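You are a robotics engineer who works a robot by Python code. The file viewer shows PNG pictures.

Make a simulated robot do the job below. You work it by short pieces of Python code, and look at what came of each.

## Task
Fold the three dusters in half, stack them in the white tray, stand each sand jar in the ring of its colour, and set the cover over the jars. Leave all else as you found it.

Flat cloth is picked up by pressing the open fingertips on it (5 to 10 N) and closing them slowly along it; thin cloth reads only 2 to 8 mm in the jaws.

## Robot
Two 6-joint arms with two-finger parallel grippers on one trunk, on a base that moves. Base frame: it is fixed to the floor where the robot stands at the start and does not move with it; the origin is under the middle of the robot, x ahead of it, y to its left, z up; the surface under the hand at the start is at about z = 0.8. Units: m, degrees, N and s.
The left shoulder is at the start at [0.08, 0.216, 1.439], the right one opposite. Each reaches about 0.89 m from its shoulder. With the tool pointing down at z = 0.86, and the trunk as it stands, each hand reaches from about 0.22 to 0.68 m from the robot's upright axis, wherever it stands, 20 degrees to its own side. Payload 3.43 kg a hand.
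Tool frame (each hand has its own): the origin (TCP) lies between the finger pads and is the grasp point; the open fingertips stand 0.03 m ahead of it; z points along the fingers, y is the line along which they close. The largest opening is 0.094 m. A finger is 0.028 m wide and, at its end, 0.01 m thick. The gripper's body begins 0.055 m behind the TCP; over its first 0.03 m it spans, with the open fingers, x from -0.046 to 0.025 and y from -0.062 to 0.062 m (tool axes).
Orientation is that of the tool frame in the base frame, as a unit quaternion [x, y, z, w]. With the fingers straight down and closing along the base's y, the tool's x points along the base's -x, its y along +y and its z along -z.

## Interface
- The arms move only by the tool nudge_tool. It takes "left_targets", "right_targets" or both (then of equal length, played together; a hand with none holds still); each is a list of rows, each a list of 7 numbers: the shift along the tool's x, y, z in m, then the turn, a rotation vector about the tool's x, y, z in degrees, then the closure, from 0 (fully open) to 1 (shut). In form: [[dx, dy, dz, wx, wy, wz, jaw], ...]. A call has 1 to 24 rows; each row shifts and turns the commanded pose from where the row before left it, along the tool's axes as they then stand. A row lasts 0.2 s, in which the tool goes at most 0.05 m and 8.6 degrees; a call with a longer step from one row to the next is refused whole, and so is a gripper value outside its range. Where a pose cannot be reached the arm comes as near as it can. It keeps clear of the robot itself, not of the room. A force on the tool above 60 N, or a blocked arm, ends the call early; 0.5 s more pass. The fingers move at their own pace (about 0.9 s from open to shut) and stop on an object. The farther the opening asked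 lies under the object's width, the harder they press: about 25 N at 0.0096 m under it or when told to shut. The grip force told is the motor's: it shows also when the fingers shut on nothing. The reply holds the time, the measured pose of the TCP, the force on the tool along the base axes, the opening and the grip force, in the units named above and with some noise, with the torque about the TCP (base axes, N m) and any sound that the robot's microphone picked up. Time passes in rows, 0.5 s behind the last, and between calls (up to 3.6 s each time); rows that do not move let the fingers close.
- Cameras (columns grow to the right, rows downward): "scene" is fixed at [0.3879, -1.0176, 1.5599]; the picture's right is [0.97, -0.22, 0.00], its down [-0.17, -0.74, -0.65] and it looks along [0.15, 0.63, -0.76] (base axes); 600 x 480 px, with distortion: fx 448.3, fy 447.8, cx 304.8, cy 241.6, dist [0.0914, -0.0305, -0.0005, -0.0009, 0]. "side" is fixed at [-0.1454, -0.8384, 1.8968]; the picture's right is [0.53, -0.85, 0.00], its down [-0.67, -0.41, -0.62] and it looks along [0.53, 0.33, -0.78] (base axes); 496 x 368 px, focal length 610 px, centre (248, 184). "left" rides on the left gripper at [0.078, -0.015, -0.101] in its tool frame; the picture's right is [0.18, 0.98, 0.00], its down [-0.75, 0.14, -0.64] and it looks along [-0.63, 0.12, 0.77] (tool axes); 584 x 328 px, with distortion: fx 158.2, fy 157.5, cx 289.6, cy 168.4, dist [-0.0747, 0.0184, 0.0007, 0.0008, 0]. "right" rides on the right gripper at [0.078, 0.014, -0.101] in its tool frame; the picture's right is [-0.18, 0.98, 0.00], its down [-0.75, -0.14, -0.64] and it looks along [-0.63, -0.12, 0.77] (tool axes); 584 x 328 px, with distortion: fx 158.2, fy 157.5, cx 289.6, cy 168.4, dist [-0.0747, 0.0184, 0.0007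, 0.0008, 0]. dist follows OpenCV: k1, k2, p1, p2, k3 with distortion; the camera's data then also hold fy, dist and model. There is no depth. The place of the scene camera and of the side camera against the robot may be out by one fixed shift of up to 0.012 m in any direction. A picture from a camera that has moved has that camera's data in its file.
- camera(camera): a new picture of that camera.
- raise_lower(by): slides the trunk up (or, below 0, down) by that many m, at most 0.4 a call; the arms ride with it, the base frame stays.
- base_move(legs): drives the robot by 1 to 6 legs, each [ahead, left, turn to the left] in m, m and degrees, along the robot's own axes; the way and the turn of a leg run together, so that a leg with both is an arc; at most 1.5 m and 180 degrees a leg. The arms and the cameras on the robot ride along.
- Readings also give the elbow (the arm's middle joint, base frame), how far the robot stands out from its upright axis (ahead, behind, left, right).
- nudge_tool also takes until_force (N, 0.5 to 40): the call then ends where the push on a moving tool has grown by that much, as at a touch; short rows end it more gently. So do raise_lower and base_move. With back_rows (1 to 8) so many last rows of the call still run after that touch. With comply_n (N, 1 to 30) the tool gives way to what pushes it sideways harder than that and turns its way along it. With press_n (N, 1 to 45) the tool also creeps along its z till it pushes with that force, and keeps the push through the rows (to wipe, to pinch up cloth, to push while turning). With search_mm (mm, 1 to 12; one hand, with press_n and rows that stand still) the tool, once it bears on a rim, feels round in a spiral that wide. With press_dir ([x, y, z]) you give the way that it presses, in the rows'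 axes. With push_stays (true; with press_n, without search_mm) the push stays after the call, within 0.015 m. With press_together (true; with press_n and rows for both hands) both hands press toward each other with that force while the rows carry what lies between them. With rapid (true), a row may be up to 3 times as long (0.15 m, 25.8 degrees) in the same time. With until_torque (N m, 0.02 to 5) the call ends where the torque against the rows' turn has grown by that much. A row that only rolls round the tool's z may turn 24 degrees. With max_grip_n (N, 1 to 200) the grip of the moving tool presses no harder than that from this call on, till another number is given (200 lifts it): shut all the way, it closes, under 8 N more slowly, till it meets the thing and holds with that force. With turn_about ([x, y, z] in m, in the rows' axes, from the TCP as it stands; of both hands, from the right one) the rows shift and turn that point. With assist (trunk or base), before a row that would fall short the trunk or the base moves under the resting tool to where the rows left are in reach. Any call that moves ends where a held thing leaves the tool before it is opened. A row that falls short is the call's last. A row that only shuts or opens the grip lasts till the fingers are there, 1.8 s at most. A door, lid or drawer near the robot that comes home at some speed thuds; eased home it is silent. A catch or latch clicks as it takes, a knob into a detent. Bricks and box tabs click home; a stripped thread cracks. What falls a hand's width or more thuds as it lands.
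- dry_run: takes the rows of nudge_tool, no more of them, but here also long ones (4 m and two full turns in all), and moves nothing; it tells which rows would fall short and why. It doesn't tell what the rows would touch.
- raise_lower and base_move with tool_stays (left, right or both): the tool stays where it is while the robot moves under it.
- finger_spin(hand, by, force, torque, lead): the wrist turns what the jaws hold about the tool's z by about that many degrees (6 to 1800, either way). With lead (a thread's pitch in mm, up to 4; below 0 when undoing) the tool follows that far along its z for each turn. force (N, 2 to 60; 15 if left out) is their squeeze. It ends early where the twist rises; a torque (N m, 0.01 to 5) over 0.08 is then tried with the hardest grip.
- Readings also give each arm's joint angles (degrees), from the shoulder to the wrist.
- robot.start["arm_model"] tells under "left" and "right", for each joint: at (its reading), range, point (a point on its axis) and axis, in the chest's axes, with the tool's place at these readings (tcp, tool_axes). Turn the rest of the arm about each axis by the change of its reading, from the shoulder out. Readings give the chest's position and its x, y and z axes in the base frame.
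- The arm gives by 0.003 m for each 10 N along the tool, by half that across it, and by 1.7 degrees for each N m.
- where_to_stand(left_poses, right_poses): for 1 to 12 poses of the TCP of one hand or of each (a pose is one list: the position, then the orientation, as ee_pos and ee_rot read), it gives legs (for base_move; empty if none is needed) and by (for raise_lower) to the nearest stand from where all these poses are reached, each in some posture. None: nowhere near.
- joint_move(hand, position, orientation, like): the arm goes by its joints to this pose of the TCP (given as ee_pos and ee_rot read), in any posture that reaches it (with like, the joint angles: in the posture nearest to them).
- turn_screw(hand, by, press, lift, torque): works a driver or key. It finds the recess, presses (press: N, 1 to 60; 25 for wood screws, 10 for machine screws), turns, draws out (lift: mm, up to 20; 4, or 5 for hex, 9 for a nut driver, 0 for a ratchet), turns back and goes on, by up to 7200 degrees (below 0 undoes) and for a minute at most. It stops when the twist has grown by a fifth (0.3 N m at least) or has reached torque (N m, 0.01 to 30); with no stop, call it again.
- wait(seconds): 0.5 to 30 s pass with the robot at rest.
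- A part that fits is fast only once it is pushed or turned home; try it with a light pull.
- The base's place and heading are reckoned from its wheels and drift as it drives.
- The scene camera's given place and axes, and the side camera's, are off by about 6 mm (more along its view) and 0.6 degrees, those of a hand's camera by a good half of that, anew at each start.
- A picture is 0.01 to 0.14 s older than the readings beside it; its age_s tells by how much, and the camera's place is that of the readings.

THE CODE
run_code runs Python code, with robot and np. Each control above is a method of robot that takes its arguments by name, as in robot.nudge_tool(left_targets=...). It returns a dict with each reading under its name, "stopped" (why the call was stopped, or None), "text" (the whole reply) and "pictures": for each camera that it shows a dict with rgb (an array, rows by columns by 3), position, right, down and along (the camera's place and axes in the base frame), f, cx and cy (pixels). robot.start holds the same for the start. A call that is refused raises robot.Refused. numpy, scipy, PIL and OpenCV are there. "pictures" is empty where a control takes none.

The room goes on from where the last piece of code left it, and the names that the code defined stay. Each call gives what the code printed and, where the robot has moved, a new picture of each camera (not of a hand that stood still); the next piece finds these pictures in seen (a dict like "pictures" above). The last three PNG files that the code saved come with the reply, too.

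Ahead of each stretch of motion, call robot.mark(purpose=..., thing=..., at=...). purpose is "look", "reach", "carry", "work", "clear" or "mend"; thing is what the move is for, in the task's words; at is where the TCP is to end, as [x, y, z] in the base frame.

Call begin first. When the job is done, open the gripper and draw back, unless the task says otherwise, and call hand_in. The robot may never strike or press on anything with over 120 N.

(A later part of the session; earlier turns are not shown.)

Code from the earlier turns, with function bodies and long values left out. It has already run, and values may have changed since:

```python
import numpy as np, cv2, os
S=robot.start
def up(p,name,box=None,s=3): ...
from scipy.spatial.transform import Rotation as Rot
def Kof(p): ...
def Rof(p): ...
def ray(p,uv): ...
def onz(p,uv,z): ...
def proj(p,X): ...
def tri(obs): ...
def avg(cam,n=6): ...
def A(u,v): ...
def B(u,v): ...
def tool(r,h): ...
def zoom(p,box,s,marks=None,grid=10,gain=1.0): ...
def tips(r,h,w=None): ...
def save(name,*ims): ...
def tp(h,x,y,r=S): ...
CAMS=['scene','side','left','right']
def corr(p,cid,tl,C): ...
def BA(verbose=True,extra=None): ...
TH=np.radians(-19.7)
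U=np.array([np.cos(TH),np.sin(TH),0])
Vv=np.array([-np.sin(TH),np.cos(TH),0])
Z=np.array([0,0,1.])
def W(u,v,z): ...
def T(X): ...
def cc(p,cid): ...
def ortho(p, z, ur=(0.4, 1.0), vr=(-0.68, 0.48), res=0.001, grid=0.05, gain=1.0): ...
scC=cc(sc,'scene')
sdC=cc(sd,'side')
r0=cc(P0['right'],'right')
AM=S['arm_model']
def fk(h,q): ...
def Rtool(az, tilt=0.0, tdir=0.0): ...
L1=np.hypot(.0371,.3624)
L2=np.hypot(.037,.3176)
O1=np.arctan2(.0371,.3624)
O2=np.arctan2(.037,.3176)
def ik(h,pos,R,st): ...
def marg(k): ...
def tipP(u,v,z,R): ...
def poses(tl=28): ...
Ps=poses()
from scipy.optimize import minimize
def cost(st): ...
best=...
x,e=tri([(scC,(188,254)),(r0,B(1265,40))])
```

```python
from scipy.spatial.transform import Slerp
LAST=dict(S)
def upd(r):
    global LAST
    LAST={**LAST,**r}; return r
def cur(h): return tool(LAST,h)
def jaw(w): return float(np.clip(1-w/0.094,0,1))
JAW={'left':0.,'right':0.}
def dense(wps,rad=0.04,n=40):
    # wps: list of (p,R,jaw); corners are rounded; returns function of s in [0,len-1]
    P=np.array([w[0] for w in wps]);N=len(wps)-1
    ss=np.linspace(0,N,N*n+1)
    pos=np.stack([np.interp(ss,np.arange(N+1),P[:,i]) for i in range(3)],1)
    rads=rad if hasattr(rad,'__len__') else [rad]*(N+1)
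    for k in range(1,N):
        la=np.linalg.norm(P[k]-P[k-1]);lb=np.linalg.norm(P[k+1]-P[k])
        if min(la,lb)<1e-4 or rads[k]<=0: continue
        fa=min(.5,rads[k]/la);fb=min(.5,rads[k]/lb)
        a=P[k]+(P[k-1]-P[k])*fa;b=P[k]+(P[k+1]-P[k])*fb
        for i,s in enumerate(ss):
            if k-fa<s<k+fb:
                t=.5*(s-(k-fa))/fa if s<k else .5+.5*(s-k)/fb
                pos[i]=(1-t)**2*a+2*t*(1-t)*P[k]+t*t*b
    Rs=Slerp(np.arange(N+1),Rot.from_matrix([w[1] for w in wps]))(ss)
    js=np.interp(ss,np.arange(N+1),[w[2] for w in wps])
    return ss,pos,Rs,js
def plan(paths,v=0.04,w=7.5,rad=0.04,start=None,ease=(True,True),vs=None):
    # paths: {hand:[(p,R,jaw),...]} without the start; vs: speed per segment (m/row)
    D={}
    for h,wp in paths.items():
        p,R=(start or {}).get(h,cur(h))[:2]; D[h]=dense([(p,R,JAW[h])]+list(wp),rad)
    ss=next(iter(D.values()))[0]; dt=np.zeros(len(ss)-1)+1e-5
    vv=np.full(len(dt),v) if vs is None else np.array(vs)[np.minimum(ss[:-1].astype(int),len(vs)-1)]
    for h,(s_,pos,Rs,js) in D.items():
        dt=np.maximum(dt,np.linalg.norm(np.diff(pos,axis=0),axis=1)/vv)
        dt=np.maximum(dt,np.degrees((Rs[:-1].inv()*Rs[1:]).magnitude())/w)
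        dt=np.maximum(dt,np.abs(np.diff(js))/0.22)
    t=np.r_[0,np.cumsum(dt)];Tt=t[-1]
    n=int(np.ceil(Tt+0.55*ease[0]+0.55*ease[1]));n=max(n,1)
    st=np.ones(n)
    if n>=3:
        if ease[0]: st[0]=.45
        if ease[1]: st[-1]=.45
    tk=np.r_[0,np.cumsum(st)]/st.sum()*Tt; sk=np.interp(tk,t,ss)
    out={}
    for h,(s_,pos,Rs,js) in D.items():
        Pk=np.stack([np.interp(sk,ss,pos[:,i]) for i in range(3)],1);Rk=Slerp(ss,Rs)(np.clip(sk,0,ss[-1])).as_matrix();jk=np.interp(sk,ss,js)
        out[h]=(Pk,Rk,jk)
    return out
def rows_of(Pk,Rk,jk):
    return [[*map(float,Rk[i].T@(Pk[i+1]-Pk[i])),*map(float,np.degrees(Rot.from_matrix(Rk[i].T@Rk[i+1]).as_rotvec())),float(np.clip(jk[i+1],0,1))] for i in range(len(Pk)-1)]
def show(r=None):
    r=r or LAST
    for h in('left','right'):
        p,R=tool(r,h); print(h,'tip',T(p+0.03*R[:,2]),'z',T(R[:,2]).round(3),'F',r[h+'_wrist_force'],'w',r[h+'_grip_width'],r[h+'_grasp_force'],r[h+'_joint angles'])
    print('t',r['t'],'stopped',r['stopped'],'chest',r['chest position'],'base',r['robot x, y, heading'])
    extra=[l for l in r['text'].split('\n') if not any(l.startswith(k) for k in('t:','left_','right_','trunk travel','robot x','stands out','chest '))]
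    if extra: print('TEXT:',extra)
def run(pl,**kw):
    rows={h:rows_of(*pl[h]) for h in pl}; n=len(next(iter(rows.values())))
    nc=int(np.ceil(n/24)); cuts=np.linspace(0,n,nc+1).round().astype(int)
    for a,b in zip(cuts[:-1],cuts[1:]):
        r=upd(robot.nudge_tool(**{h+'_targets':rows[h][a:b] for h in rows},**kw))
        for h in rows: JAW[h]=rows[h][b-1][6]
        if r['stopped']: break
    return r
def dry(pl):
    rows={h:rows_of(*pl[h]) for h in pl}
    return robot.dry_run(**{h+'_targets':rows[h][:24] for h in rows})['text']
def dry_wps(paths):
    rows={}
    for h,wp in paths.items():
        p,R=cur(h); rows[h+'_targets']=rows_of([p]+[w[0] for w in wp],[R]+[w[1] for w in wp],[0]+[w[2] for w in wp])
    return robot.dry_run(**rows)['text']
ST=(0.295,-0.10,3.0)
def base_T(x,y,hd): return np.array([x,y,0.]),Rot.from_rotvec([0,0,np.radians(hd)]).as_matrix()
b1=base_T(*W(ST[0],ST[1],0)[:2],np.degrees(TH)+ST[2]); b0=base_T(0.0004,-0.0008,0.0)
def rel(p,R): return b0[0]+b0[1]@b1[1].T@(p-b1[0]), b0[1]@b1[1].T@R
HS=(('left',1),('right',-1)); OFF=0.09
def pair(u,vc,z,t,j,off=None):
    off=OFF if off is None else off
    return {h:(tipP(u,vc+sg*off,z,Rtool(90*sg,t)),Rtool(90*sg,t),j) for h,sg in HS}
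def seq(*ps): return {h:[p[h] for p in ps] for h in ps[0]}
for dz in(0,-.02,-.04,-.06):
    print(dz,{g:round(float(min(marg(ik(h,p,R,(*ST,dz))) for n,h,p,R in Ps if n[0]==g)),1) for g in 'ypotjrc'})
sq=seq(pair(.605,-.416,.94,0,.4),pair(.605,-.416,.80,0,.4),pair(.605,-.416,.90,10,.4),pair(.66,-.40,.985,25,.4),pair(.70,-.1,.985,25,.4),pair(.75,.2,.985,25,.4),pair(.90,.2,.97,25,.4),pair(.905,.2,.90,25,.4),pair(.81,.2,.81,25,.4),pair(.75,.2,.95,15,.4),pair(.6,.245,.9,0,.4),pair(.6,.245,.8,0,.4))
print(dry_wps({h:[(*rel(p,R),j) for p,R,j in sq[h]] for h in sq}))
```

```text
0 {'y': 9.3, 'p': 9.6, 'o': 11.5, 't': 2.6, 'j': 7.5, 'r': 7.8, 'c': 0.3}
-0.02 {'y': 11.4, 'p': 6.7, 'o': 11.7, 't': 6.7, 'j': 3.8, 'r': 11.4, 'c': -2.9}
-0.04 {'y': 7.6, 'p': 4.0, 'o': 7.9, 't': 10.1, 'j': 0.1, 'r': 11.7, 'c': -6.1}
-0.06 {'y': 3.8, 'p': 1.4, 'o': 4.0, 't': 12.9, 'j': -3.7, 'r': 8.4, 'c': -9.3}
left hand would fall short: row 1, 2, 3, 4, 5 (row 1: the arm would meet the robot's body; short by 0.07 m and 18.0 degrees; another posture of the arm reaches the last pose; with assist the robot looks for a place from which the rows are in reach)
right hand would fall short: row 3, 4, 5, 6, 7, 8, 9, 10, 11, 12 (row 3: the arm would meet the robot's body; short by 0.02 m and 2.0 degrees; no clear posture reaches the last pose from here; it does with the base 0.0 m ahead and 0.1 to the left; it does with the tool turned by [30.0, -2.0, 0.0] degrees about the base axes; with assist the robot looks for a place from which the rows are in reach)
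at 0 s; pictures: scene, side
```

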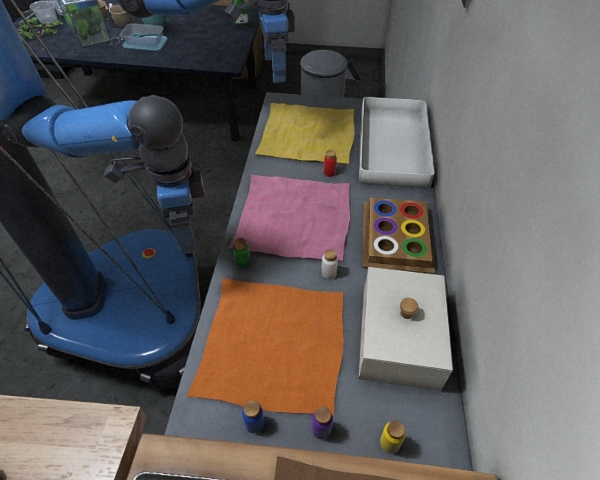

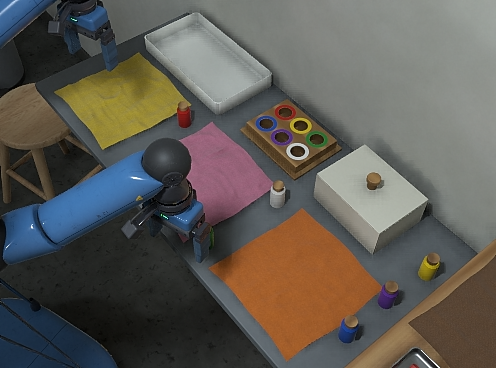

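```python
rs={h:[(*rel(p,R),j) for p,R,j in sq[h]] for h in sq}
print('R only',dry_wps({'right':rs['right']}))
print('L only',dry_wps({'left':rs['left']}))
for vc in(-.416,-.3,-.2,-.085,.1,.245):
  for off in(.09,.105,.13):
    s2=seq(pair(.605,vc,.94,0,.4,off),pair(.605,vc,.80,0,.4,off))
    print(vc,off,dry_wps({h:[(*rel(p,R),j) for p,R,j in s2[h]] for h in s2})[:330].replace('\n',' | '))
```

```text
R only right hand would fall short: row 3, 4, 5, 6, 7, 8, 9, 10, 11, 12 (row 3: the arm would meet the robot's body; short by 0.02 m and 2.0 degrees; no clear posture reaches the last pose from here; it does with the base 0.0 m ahead and 0.1 to the left; it does with the tool turned by [30.0, -2.0, 0.0] degrees about the base axes; with assist the robot looks for a place from which the rows are in reach)
L only left hand would fall short: row 1, 2, 3, 4, 5 (row 1: the arm would meet the robot's body; short by 0.07 m and 18.0 degrees; another posture of the arm reaches the last pose; with assist the robot looks for a place from which the rows are in reach)
-0.416 0.09 left hand would fall short: row 1, 2 (row 1: the arm would meet the robot's body; short by 0.07 m and 18.0 degrees; no clear posture reaches the last pose from here; it does with the base -0.071 m ahead and -0.071 to the left; with assist the robot looks for a place from which the rows are in reach)
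-0.416 0.105 left hand would fall short: row 1, 2 (row 1: the arm would meet the robot's body; short by 0.062 m and 16.0 degrees; no clear posture reaches the last pose from here; it does with the base -0.071 m ahead and -0.071 to the left; it does with the tool turned by [-30.0, 2.0, 0.0] degrees about the base axes; with assist the robot l
-0.416 0.13 left hand would fall short: row 1, 2 (row 1: the arm would meet the robot's body; short by 0.046 m and 13.0 degrees; no clear posture reaches the last pose from here; it does with the base -0.071 m ahead and -0.071 to the left; it does with the tool turned by [-10.0, 11.0, 0.0] degrees about the base axes; with assist the robot 
-0.3 0.09 left hand would fall short: row 1 (row 1: joint 5 at its end (1 is at the shoulder); short by 0.262 m and 84.0 degrees; another posture of the arm reaches the last pose; with assist the robot looks for a place from which the rows are in reach)
-0.3 0.105 left hand would fall short: row 1 (row 1: joint 5 at its end (1 is at the shoulder); short by 0.256 m and 84.0 degrees; another posture of the arm reaches the last pose; with assist the robot looks for a place from which the rows are in reach)
-0.3 0.13 left hand would fall short: row 1 (row 1: joint 5 at its end (1 is at the shoulder); short by 0.247 m and 84.0 degrees; another posture of the arm reaches the last pose; with assist the robot looks for a place from which the rows are in reach)
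-0.2 0.09 left hand would fall short: row 1 (row 1: joint 5 at its end (1 is at the shoulder); short by 0.242 m and 87.0 degrees; another posture of the arm reaches the last pose; with assist the robot looks for a place from which the rows are in reach)
-0.2 0.105 left hand would fall short: row 1 (row 1: joint 5 at its end (1 is at the shoulder); short by 0.241 m and 87.0 degrees; another posture of the arm reaches the last pose; with assist the robot looks for a place from which the rows are in reach)
-0.2 0.13 left hand would fall short: row 1 (row 1: joint 5 at its end (1 is at the shoulder); short by 0.241 m and 87.0 degrees; another posture of the arm reaches the last pose; with assist the robot looks for a place from which the rows are in reach)
-0.085 0.09 left hand would fall short: row 1 (row 1: joint 5 at its end (1 is at the shoulder); short by 0.26 m and 89.0 degrees; another posture of the arm reaches the last pose; with assist the robot looks for a place from which the rows are in reach)
-0.085 0.105 left hand would fall short: row 1 (row 1: joint 5 at its end (1 is at the shoulder); short by 0.266 m and 90.0 degrees; another posture of the arm reaches the last pose; with assist the robot looks for a place from which the rows are in reach)
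-0.085 0.13 left hand would fall short: row 1 (row 1: joint 5 at its end (1 is at the shoulder); short by 0.275 m and 90.0 degrees; another posture of the arm reaches the last pose; with assist the robot looks for a place from which the rows are in reach)
0.1 0.09 left hand would fall short: row 1 (row 1: joint 5 at its end (1 is at the shoulder); short by 0.359 m and 90.0 degrees; another posture of the arm reaches the last pose; with assist the robot looks for a place from which the rows are in reach) | right hand would fall short: row 1 (row 1: the arm would meet the other arm; short by 
0.1 0.105 left hand would fall short: row 1 (row 1: joint 5 at its end (1 is at the shoulder); short by 0.37 m and 90.0 degrees; another posture of the arm reaches the last pose; with assist the robot looks for a place from which the rows are in reach) | right hand would fall short: row 1 (row 1: the arm would meet the other arm; short by 0
0.1 0.13 left hand would fall short: row 1 (row 1: joint 5 at its end (1 is at the shoulder); short by 0.388 m and 90.0 degrees; another posture of the arm reaches the last pose; with assist the robot looks for a place from which the rows are in reach) | right hand would fall short: row 1 (row 1: the arm would meet the other arm; short by 
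0.245 0.09 left hand would fall short: row 1 (row 1: joint 5 at its end (1 is at the shoulder); short by 0.474 m and 91.0 degrees; another posture of the arm reaches the last pose; with assist the robot looks for a place from which the rows are in reach) | right hand would fall short: row 1, 2 (row 1: the arm would meet the other arm; short 
0.245 0.105 left hand would fall short: row 1 (row 1: joint 5 at its end (1 is at the shoulder); short by 0.489 m and 91.0 degrees; another posture of the arm reaches the last pose; with assist the robot looks for a place from which the rows are in reach) | right hand would fall short: row 1, 2 (row 1: the arm would meet the other arm; short 
0.245 0.13 left hand would fall short: row 1 (row 1: joint 5 at its end (1 is at the shoulder); short by 0.51 m and 91.0 degrees; another posture of the arm reaches the last pose; with assist the robot looks for a place from which the rows are in reach) | right hand would fall short: row 1, 2 (row 1: the arm would meet the other arm; short b
at 0 s; pictures: scene, side
```

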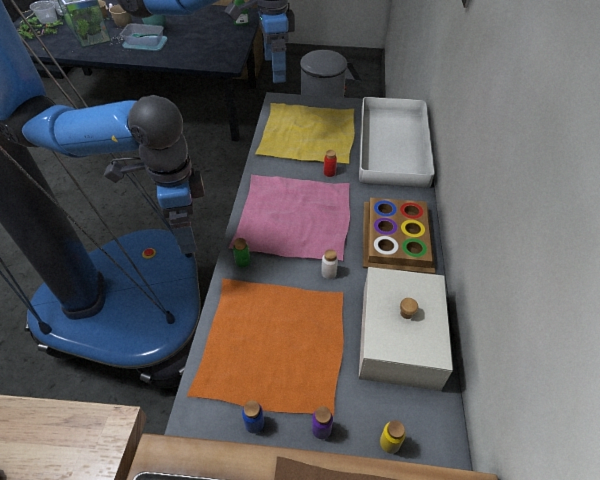

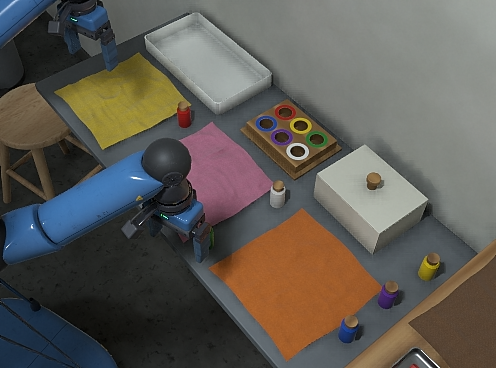

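```python
import re
def fkb(h,q):
    p,R,_=fk(h,q); return p+np.array(LAST['chest position']),R
def probe(h,qs):
    wp=[(*fkb(h,q),0) for q in qs]
    t=dry_wps({h:wp}); m=re.search(r'\(row (\d+): ([^;]*);',t)
    return None if not m else (qs[int(m.group(1))-1],m.group(2))
# right arm: yaw>0 is outward
for q1 in(-40,-30,-20,-10):
    q3=95-q1
    qs=[[20,-7,0,110,0,-103,0]]+[[y,q1,0,q3,0,-95,0] for y in range(-10,105,5)]
    print('out',q1,probe('right',qs))
for q1 in(-30,-15,0,15,30,45):
    q3=85-q1
    qs=[[-25,25,0,70,0,-95,0]]+[[y,q1,0,q3,0,-85,0] for y in range(-10,-80,-4)]
    print('in',q1,probe('left',qs))
```

```text
out -40 ([15, -40, 0, 135, 0, -95, 0], "the arm would meet the robot's body")
out -30 ([20, -30, 0, 125, 0, -95, 0], "the arm would meet the robot's body")
out -20 ([30, -20, 0, 115, 0, -95, 0], "the arm would meet the robot's body")
out -10 None
in -30 ([-66, -30, 0, 115, 0, -85, 0], "the arm would meet the robot's body")
in -15 ([-66, -15, 0, 100, 0, -85, 0], "the arm would meet the robot's body")
in 0 ([-62, 0, 0, 85, 0, -85, 0], "the arm would meet the robot's body")
in 15 ([-58, 15, 0, 70, 0, -85, 0], "the arm would meet the robot's body")
in 30 ([-58, 30, 0, 55, 0, -85, 0], "the arm would meet the robot's body")
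in 45 ([-58, 45, 0, 40, 0, -85, 0], "the arm would meet the robot's body")
at 0 s; pictures: scene, side
```

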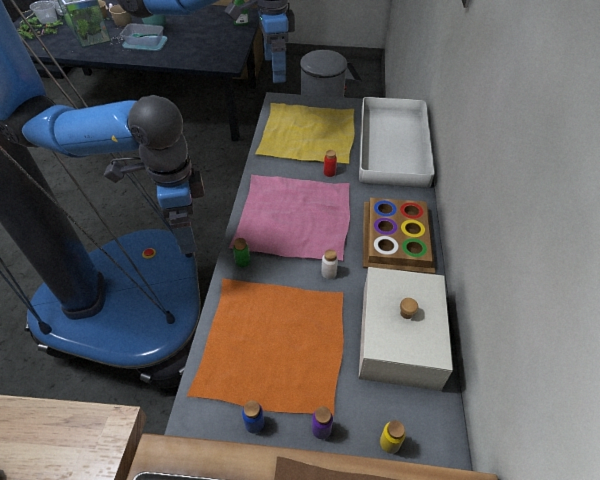

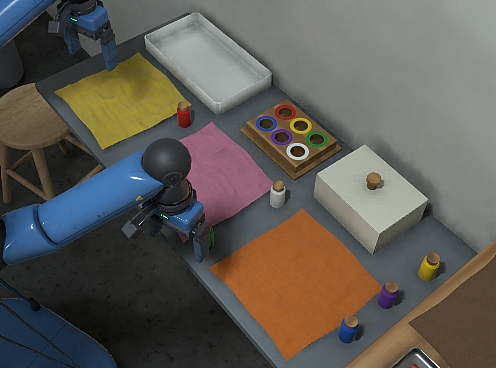

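```python
def marg2(h,k):
    sg=1 if h=='left' else -1; out=sg*k['yaw']
    disp=-L1*np.sin(np.radians(k['q1'])+O1)*np.sin(np.radians(out))
    m=min(marg(k),55+out)
    if k['q1']<-5.85 and out>0: m=min(m,(0.04-disp)/0.002)
    return m
def mk(tl=25):
    Ps=[]
    for nm,vc,ul in(('y',.245,.68),('p',-.085,.68),('o',-.416,.63)):
        for h,sg in HS:
            for u,z,t in((.602,.80,0),(.602,.90,8),(ul,.985,tl)):
                R=Rtool(90*sg,t);Ps.append((nm+h+str(z),h,tipP(u,vc+sg*OFF,z,R),R))
    for h,sg in HS:
        for u,z in((.89,.97),(.905,.90),(.81,.81)):
            R=Rtool(90*sg,tl);Ps.append(('t'+h+str(z),h,tipP(u,.205+sg*OFF,z,R),R))
    R=Rtool(180)
    for nm,h,u,v in(('jy','right',.822,-.574),('jg','right',.512,-.239),('jb','right',.60,-.57),('rr','left',.874,-.068),('ry','right',.874,-.125),('rb','right',.813,-.068),('jr','left',.674,.075)):
        for z in(.835,.905): Ps.append((nm+str(z),h,tipP(u,v,z,R),R))
    for v in(-.38,-.125):
        for z in(.885,.965): Ps.append(('cov'+str(z),'right',tipP(.843,v,z,R),R))
    return Ps
Ps=mk()
def search(gs,us,vs,ps,dzs,top=4):
    out=[]
    Q=[q for q in Ps if q[0][0] in gs]
    for u0 in us:
        for v0 in vs:
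            for psi in ps:
                for dz in dzs:
                    m=1e9
                    for n,h,p,R in Q:
                        mm=marg2(h,ik(h,p,R,(u0,v0,psi,dz)))
                        if mm<m: m=mm;wn=n
                        if m<0: break
                    out.append((round(float(m),1),round(u0,2),round(v0,2),psi,round(dz,2),wn))
    out.sort(reverse=True)
    for o in out[:top]: print(gs,[float(a) if not isinstance(a,str) else a for a in o])
search('ypt',np.arange(.14,.31,.02),np.arange(-.06,.17,.02),range(-10,25,5),(0,-.03,-.06),6)
search('jrc',np.arange(.2,.31,.02),np.arange(-.24,-.04,.02),range(-15,25,5),(0.03,0,-.03),6)
search('o',np.arange(.06,.25,.03),np.arange(-.2,-.04,.03),range(-30,5,5),(0,),8)
```

```text
ypt [8.9, 0.22, -0.04, 15.0, -0.03, 'pright0.985']
ypt [8.7, 0.2, 0.02, 10.0, -0.03, 'pleft0.9']
ypt [8.6, 0.2, 0.04, 5.0, -0.03, 'tright0.9']
ypt [8.5, 0.2, 0.0, 10.0, -0.03, 'tright0.9']
ypt [8.4, 0.22, 0.16, -10.0, -0.03, 'pleft0.9']
ypt [8.4, 0.22, 0.0, 10.0, 0.0, 'yright0.9']
jrc [4.9, 0.3, -0.1, 0.0, 0.03, 'ry0.835']
jrc [4.5, 0.3, -0.06, -5.0, 0.0, 'cov0.965']
jrc [4.3, 0.28, -0.08, 0.0, 0.0, 'cov0.965']
jrc [4.2, 0.3, -0.08, -5.0, 0.0, 'cov0.965']
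jrc [4.1, 0.28, -0.1, 0.0, 0.0, 'cov0.965']
jrc [3.9, 0.3, -0.1, -5.0, 0.0, 'cov0.965']
o [17.0, 0.12, -0.2, -15.0, 0.0, 'oleft0.985']
o [15.5, 0.15, -0.17, -15.0, 0.0, 'oleft0.985']
o [15.1, 0.15, -0.2, -15.0, 0.0, 'oleft0.985']
o [15.1, 0.12, -0.2, -20.0, 0.0, 'oright0.8']
o [14.8, 0.15, -0.14, -20.0, 0.0, 'oleft0.985']
o [14.5, 0.12, -0.2, -10.0, 0.0, 'oleft0.8']
o [14.3, 0.15, -0.17, -20.0, 0.0, 'oleft0.985']
o [14.3, 0.12, -0.17, -15.0, 0.0, 'oleft0.8']
at 0 s; pictures: none, as the robot has not moved
```

```python
def relst(st):
    b1=base_T(*W(st[0],st[1],0)[:2],np.degrees(TH)+st[2]); dz=st[3] if len(st)>3 else 0
    return lambda p,R,j:(b1[1].T@(p-b1[0])-Z*dz, b1[1].T@R, j)
S2=(0.14,-0.15,-17,0); S1=(0.20,0.02,10,-0.03)
f2=relst(S2);f1=relst(S1)
def ap(f,pr): return {h:f(*pr[h]) for h in pr}
lead=ap(f2,pair(.605,-.416,.94,0,.4))
sA=seq(lead,*[ap(f2,p) for p in(pair(.605,-.416,.80,0,.4),pair(.605,-.416,.90,8,.4),pair(.63,-.41,.985,25,.4))],
   *[ap(f1,p) for p in(pair(.89,.205,.97,25,.4),pair(.905,.205,.90,25,.4),pair(.81,.205,.81,25,.4),pair(.78,.205,.90,20,.4),pair(.6,-.085,.9,0,.4),pair(.6,-.085,.8,0,.4),pair(.6,-.085,.9,8,.4),pair(.68,-.085,.985,25,.4),pair(.75,.205,.985,25,.4),pair(.6,.245,.9,0,.4),pair(.6,.245,.8,0,.4),pair(.6,.245,.9,8,.4),pair(.68,.245,.985,25,.4))])
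print(dry_wps(sA))
pl=plan(seq(lead)); print(len(pl['left'][0])-1, dry(pl))
```

```text
every row is in reach
16 every row is in reach
at 0 s; pictures: scene, side
```

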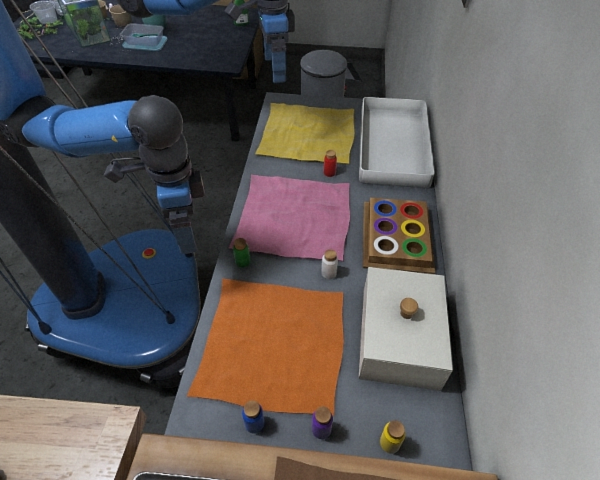

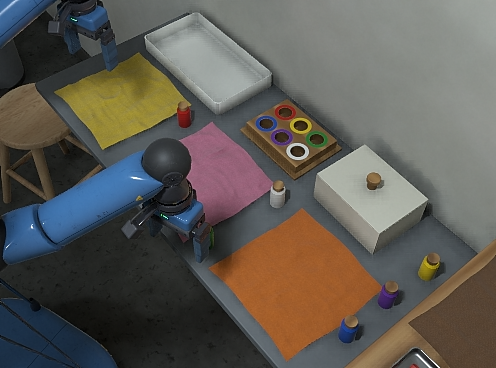

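```python
robot.mark(purpose='reach',thing='orange duster',at=list(map(float,W(.605,-.416,.83))))
r=run(pl); show()
R1=dict(LAST); P1={c:avg(c,4) for c in CAMS}
def leg(st):
    x,y,_=LAST['robot x, y, heading']; c=np.array(LAST['chest axes'])[0]; hd=np.arctan2(c[1],c[0])
    x,y=LAST['chest position'][:2]
    tgt=W(st[0],st[1],0)[:2]; th=TH+np.radians(st[2])-hd
    d=Rot.from_rotvec([0,0,-(hd+th/2)]).as_matrix()[:2,:2]@(tgt-[x,y])
    if abs(th)>1e-4: d*=(th/2)/np.sin(th/2)
    return [float(d[0]),float(d[1]),float(np.degrees(th))]
if not r['stopped']:
    lg=leg(S2);print(lg)
    r=upd(robot.base_move(legs=[lg])); show(); print(T(LAST['chest position']),LAST['chest axes'])
```

```text
left tip [0.4781 0.1371 0.9398] z [ 0.002  0.001 -1.   ] F [1.0, 1.7, 0.8] w 0.0559 0.1 [-30.8, 21.9, 0.0, 85.3, -0.1, -107.1, -42.2]
right tip [ 0.5857 -0.0075  0.9394] z [-0.001 -0.004 -1.   ] F [0.0, -0.2, 0.0] w 0.0559 0.1 [-1.5, 19.6, 0.0, 88.7, -0.2, -108.5, -105.4]
t 3.7 stopped None chest [0.0004, -0.0001, 1.4389] base [0.0004, -0.0008, 0.3]
TEXT: ["left joints allow a turn about the tool's z of: [130.0, -210.0]", "right joints allow a turn about the tool's z of: [270.0, -60.0]"]
[0.13836939135662682, -0.15593993952429908, -36.7]
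left tip [ 0.6034 -0.3271  0.9391] z [ 0.002  0.006 -1.   ] F [0.3, 3.0, 0.6] w 0.0559 0.1 [-30.9, 21.9, 0.0, 85.3, -0.2, -107.1, -42.0]
right tip [ 0.6034 -0.5072  0.9382] z [ 0.002  0.006 -1.   ] F [0.8, 0.6, 0.6] w 0.0559 0.1 [-1.3, 19.4, 0.0, 89.0, 0.1, -108.3, -105.8]
t 5.7 stopped None chest [0.08, -0.19, 1.4389] base [0.0825, -0.187, -36.9]
[ 0.1394 -0.1519  1.4389] [[0.8005, -0.5994, -0.001], [0.5994, 0.8005, 0.0025], [-0.0007, -0.0026, 1.0]]
at 6 s; pictures: scene, right, left, side
```

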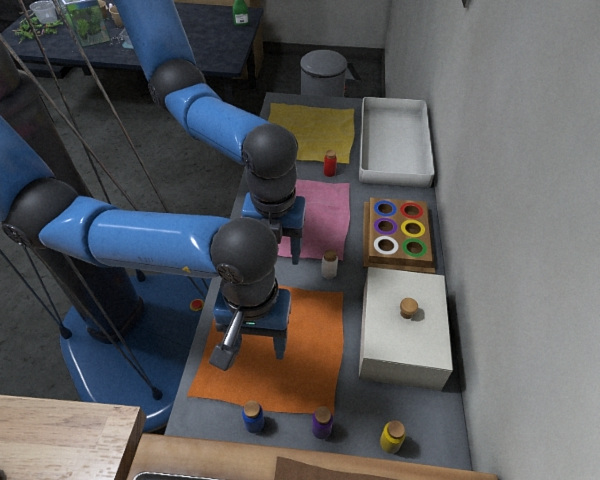

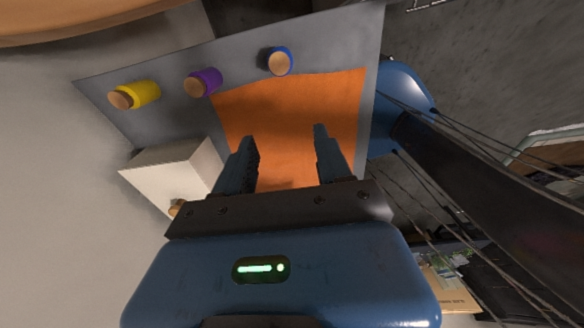

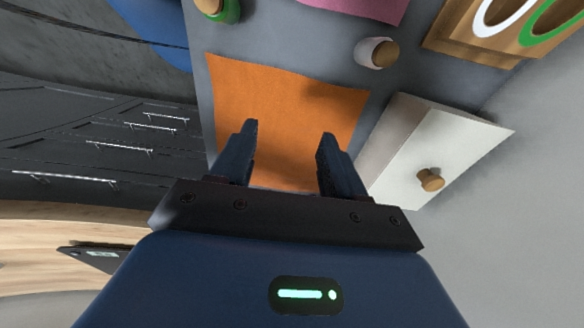

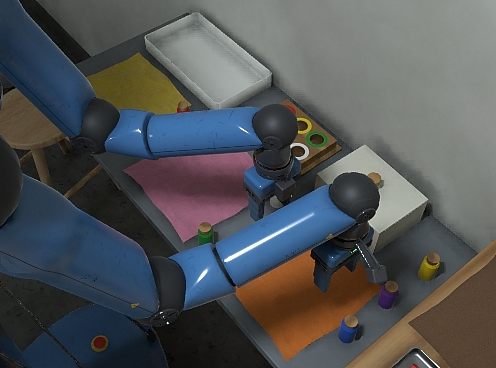

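```python
r=robot.camera(camera='left'); print([k for k in r])
P2={c:avg(c,4) for c in CAMS}; R2=dict(LAST)
kw=dict(ur=(0.42,0.96),vr=(-0.66,-0.12),res=0.0007,gain=1.3)
save('a.png',ortho(cc(P2['left'],'left'),0.803,**kw),ortho(cc(P2['right'],'right'),0.803,**kw))
save('b.png',zoom(P1['left'],(0,0,584,240),3,grid=20,gain=1.3))
save('c.png',zoom(P1['right'],(0,0,584,240),3,grid=20,gain=1.3))
```

```text
['stopped', 'text', 'taken', 'pictures']
at 6 s; pictures: a.png, b.png, c.png
```

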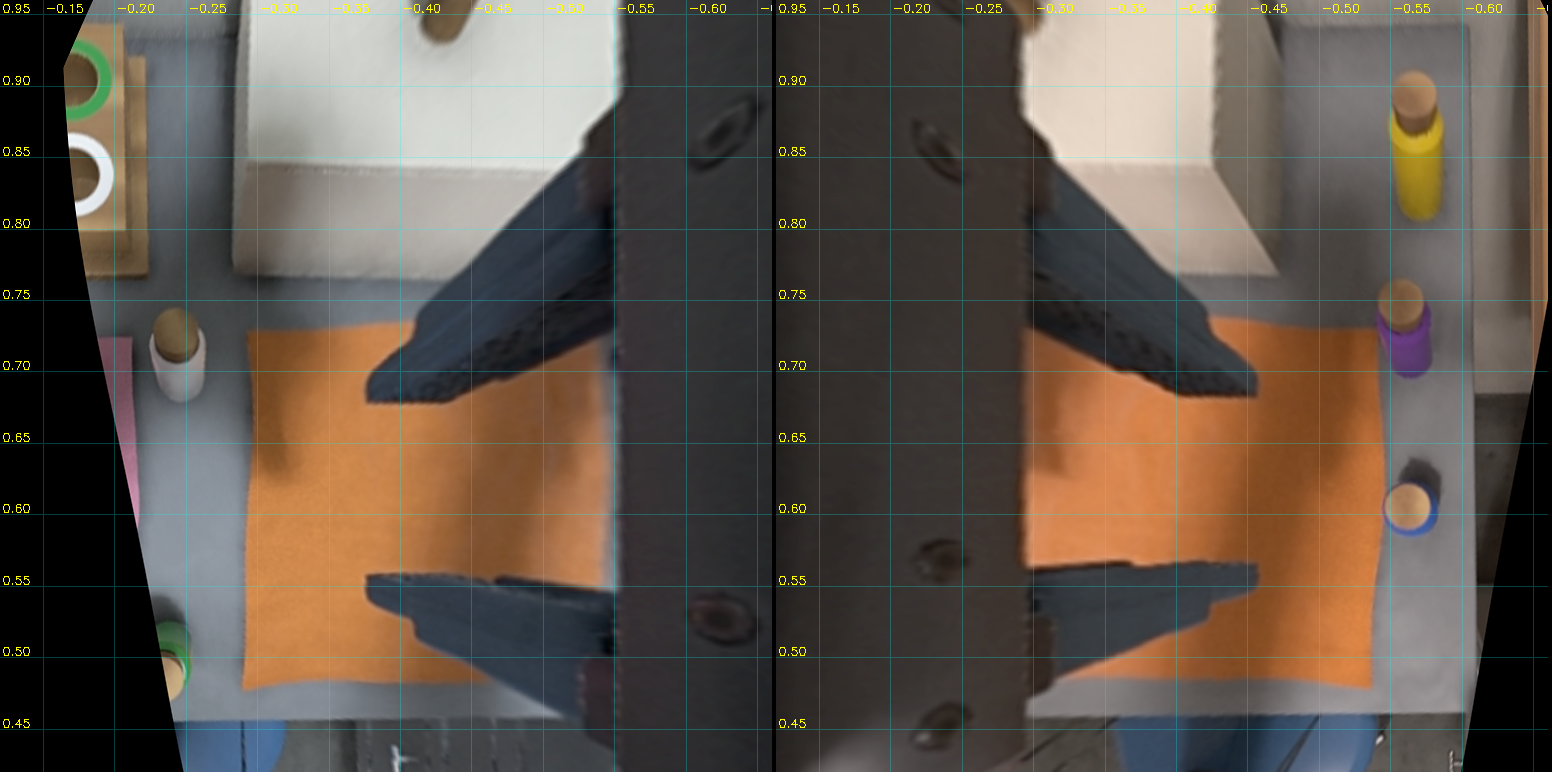

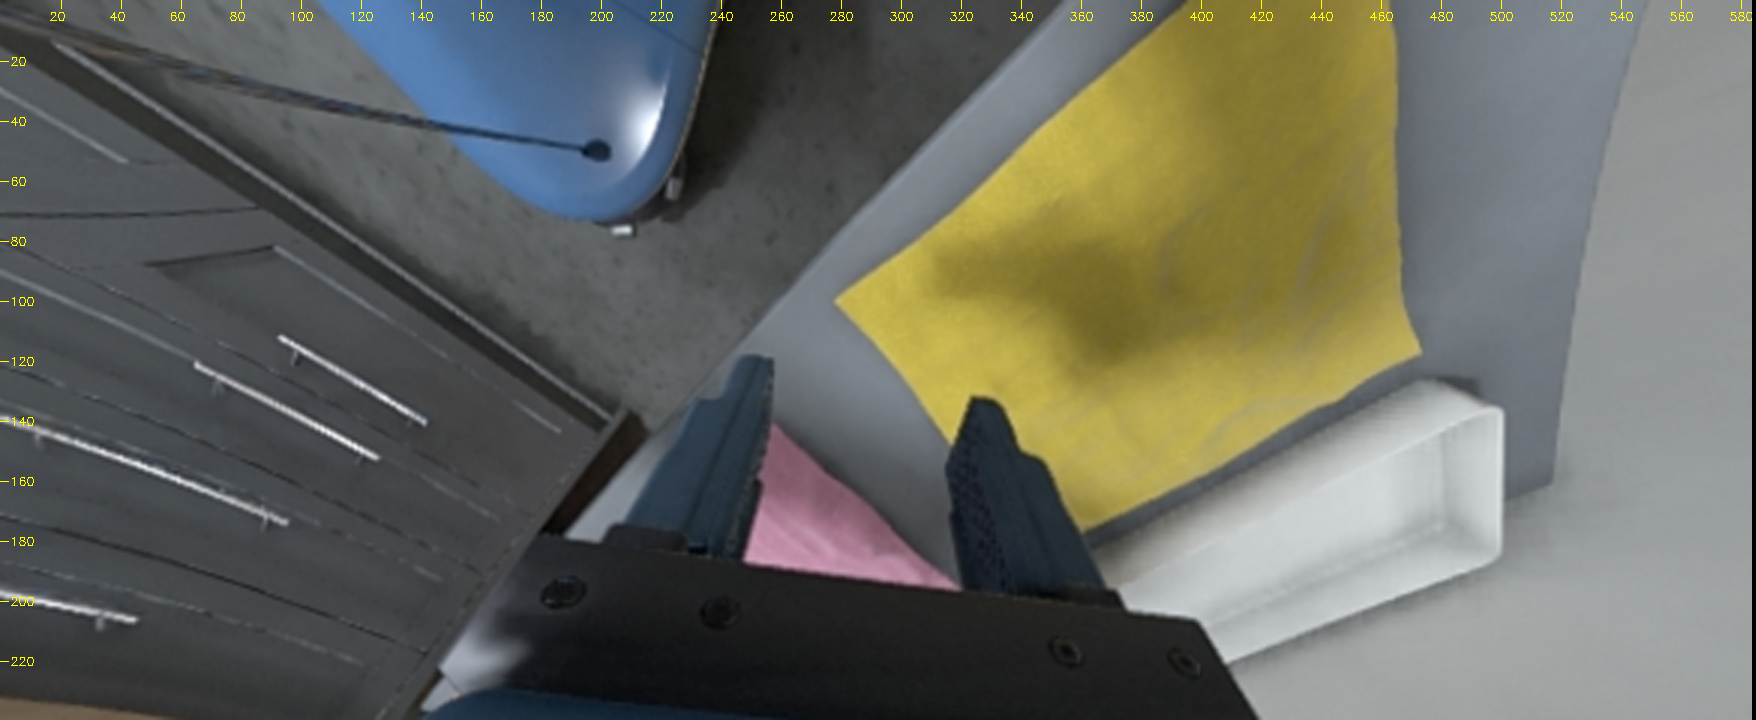

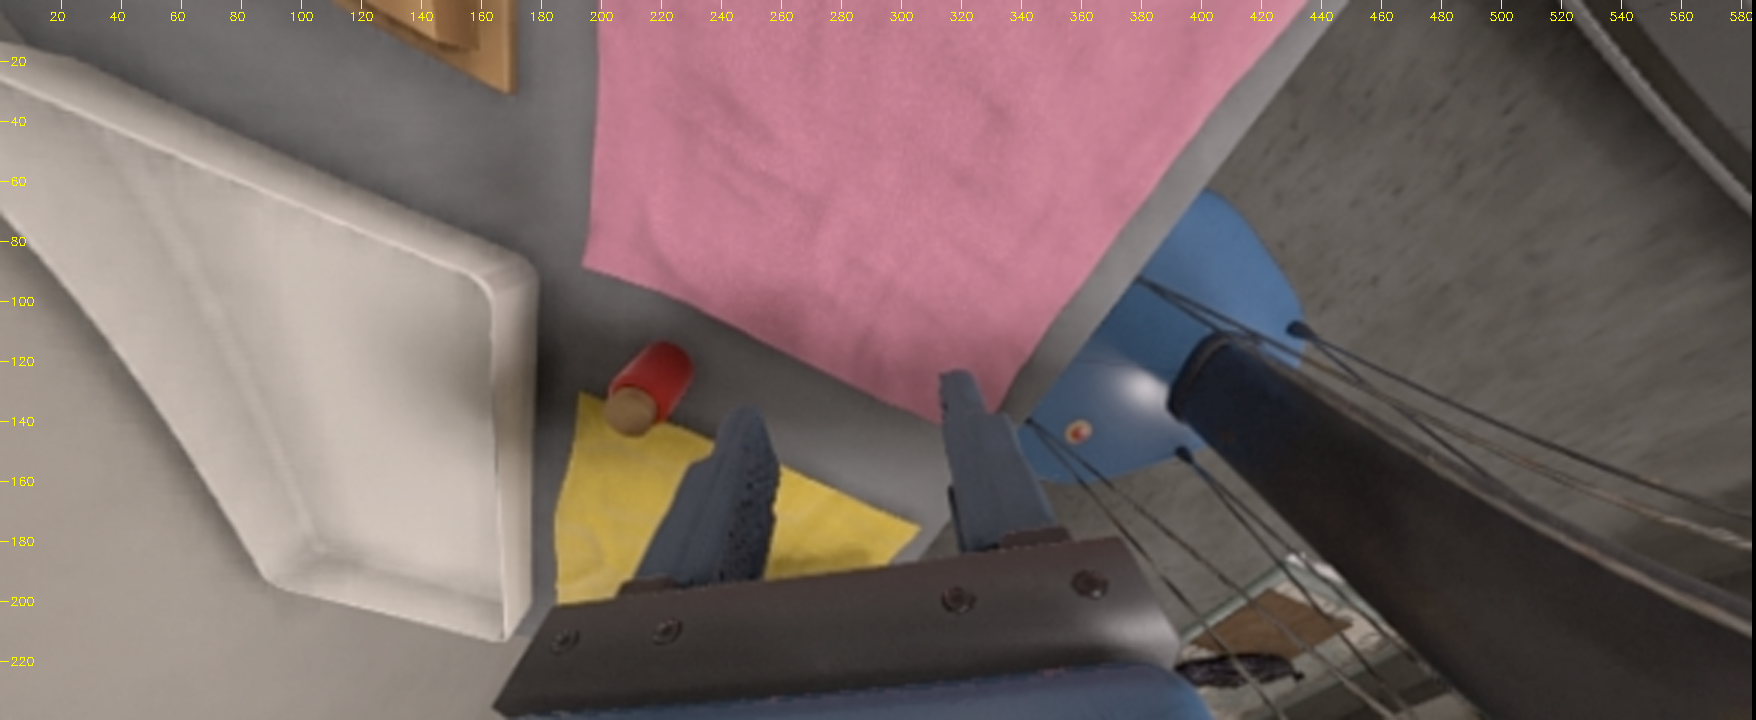

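```python
robot.mark(purpose='reach',thing='orange duster',at=list(map(float,W(.606,-.418,.832))))
JP=jaw(0.056)
r=run(plan(seq(pair(.606,-.418,.812,0,JP)),v=0.035)); show()
still=lambda j,n:[[0,0,0,0,0,0,float(j)]]*n
r=upd(robot.nudge_tool(left_targets=still(JP,6),right_targets=still(JP,6),press_n=8)); show()
```

```text
left tip [ 0.6055 -0.3261  0.8126] z [-0.    -0.007 -1.   ] F [1.1, 1.7, 1.6] w 0.0559 0.0 [-30.6, 22.7, 0.0, 61.1, 0.2, -83.5, -42.2]
right tip [ 0.6064 -0.506   0.8133] z [ 0.003  0.    -1.   ] F [0.1, 0.3, 1.1] w 0.0559 0.0 [-1.3, 19.9, 0.0, 65.5, 0.0, -85.3, -105.9]
t 7.2 stopped None chest [0.081, -0.186, 1.4389] base [0.0825, -0.1869, -36.9]
TEXT: ["left joints allow a turn about the tool's z of: [130.0, -210.0]", "right joints allow a turn about the tool's z of: [270.0, -60.0]"]
left tip [ 0.6054 -0.3262  0.8044] z [ 0.003 -0.007 -1.   ] F [2.2, 1.1, 1.9] w 0.0559 0.0 [-30.6, 23.1, 0.0, 58.8, 0.2, -81.7, -42.2]
right tip [ 0.6061 -0.5067  0.8012] z [-0.001 -0.002 -1.   ] F [-1.1, 1.4, 8.5] w 0.0559 0.7 [-1.3, 20.6, 0.0, 62.1, -0.1, -82.7, -105.9]
t 8.9 stopped None chest [0.0804, -0.1857, 1.439] base [0.0825, -0.1869, -36.9]
TEXT: ["left joints allow a turn about the tool's z of: [130.0, -210.0]", "right joints allow a turn about the tool's z of: [270.0, -60.0]"]
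at 9 s; pictures: scene, right, left, side
```

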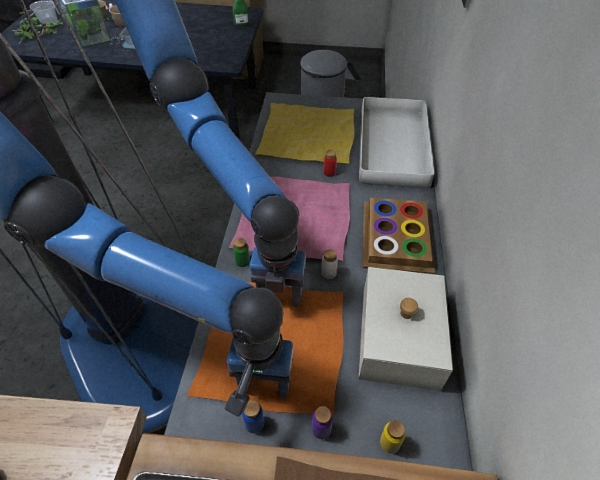

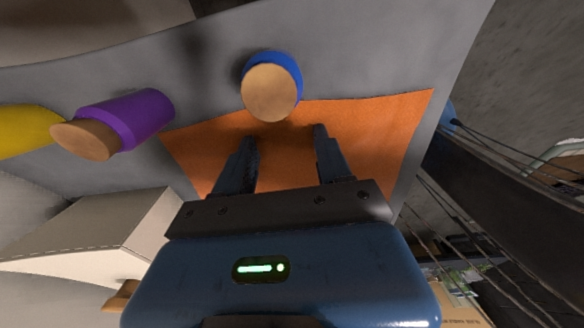

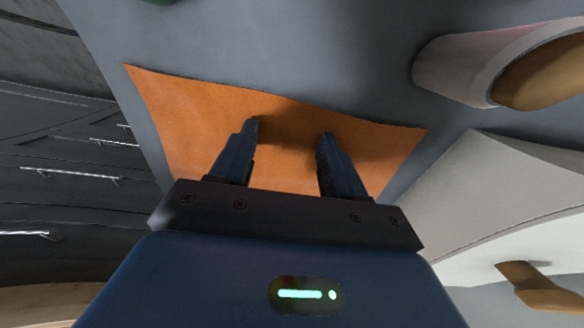

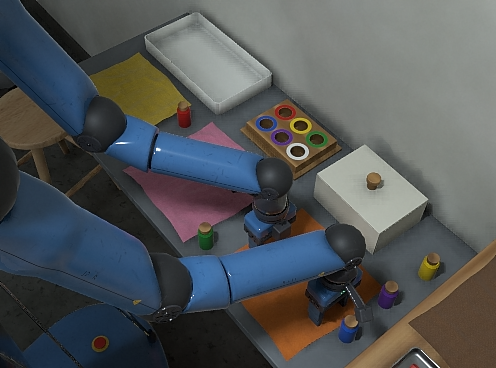

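```python
robot.mark(purpose='work',thing='orange duster',at=list(map(float,W(.606,-.418,.831))))
r=upd(robot.nudge_tool(left_targets=still(JP,6),right_targets=still(JP,6),press_n=8)); show()
def close_rows(j0,n=10): return [[0,0,0,0,0,0,float(j)] for j in np.linspace(j0,1,n+1)[1:]]+still(1,1)
if min(r['left_wrist_force'][2],r['right_wrist_force'][2])>5:
    r=upd(robot.nudge_tool(left_targets=close_rows(JP),right_targets=close_rows(JP),press_n=8)); JAW.update(left=1.,right=1.); show()
```

```text
left tip [ 0.6054 -0.3259  0.8014] z [-0.002 -0.006 -1.   ] F [0.7, 2.6, 7.6] w 0.0561 0.3 [-30.5, 23.5, 0.0, 57.6, 0.3, -81.0, -42.3]
right tip [ 0.6062 -0.5066  0.8012] z [ 0.002 -0.004 -1.   ] F [-0.1, 0.4, 8.1] w 0.0559 0.3 [-1.3, 20.7, 0.0, 62.0, -0.2, -82.6, -105.8]
t 10.5 stopped None chest [0.08, -0.185, 1.439] base [0.0825, -0.1869, -36.9]
TEXT: ["left joints allow a turn about the tool's z of: [130.0, -210.0]", "right joints allow a turn about the tool's z of: [270.0, -60.0]"]
left tip [ 0.6049 -0.327   0.8015] z [ 0.   -0.01 -1.  ] F [-3.6, 4.0, 9.2] w 0.0089 8.6 [-30.6, 23.5, 0.0, 57.7, 0.3, -80.8, -42.1]
right tip [ 0.6055 -0.5064  0.8013] z [ 0.002 -0.004 -1.   ] F [-1.5, 1.3, 8.9] w 0.003 20.1 [-1.4, 20.6, 0.0, 62.1, -0.2, -82.6, -105.7]
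t 20.1 stopped None chest [0.0794, -0.1851, 1.439] base [0.0825, -0.1869, -36.9]
TEXT: ["left joints allow a turn about the tool's z of: [130.0, -210.0]", "right joints allow a turn about the tool's z of: [270.0, -60.0]"]
at 20 s; pictures: scene, right, left, side
```

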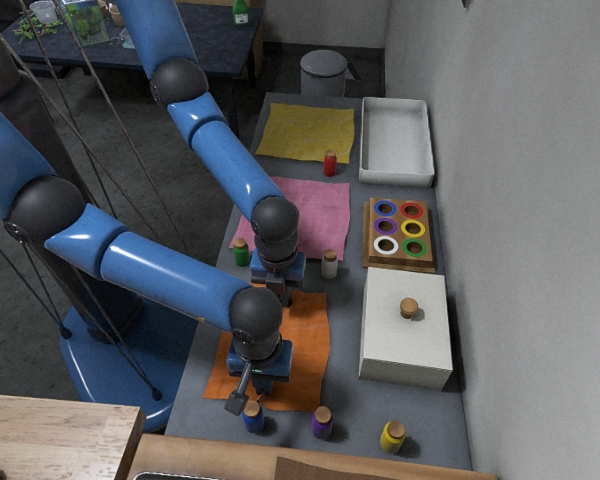

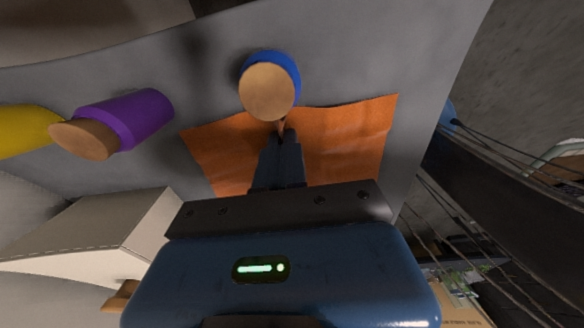

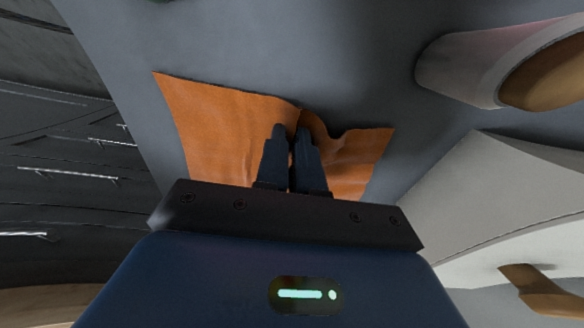

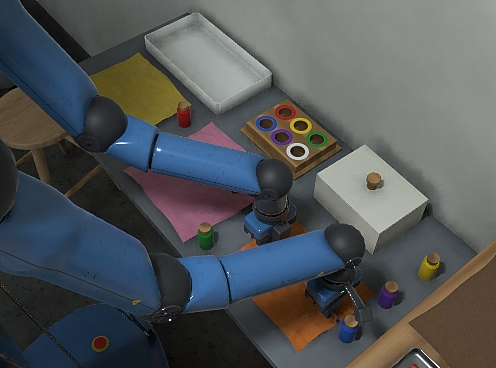

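```python
def snap(n=3,cams=CAMS): return {c:avg(c,n) for c in cams}
Q=snap()
save('a.png',zoom(Q['left'],(140,50,420,210),3,grid=0,gain=1.6),zoom(Q['right'],(160,50,420,210),3,grid=0,gain=1.6))
save('b.png',zoom(Q['scene'],(190,270,360,440),5,grid=0,gain=1.3),zoom(Q['side'],(220,200,400,368),5,grid=0,gain=1.3))
```

```text
at 20 s; pictures: a.png, b.png
```

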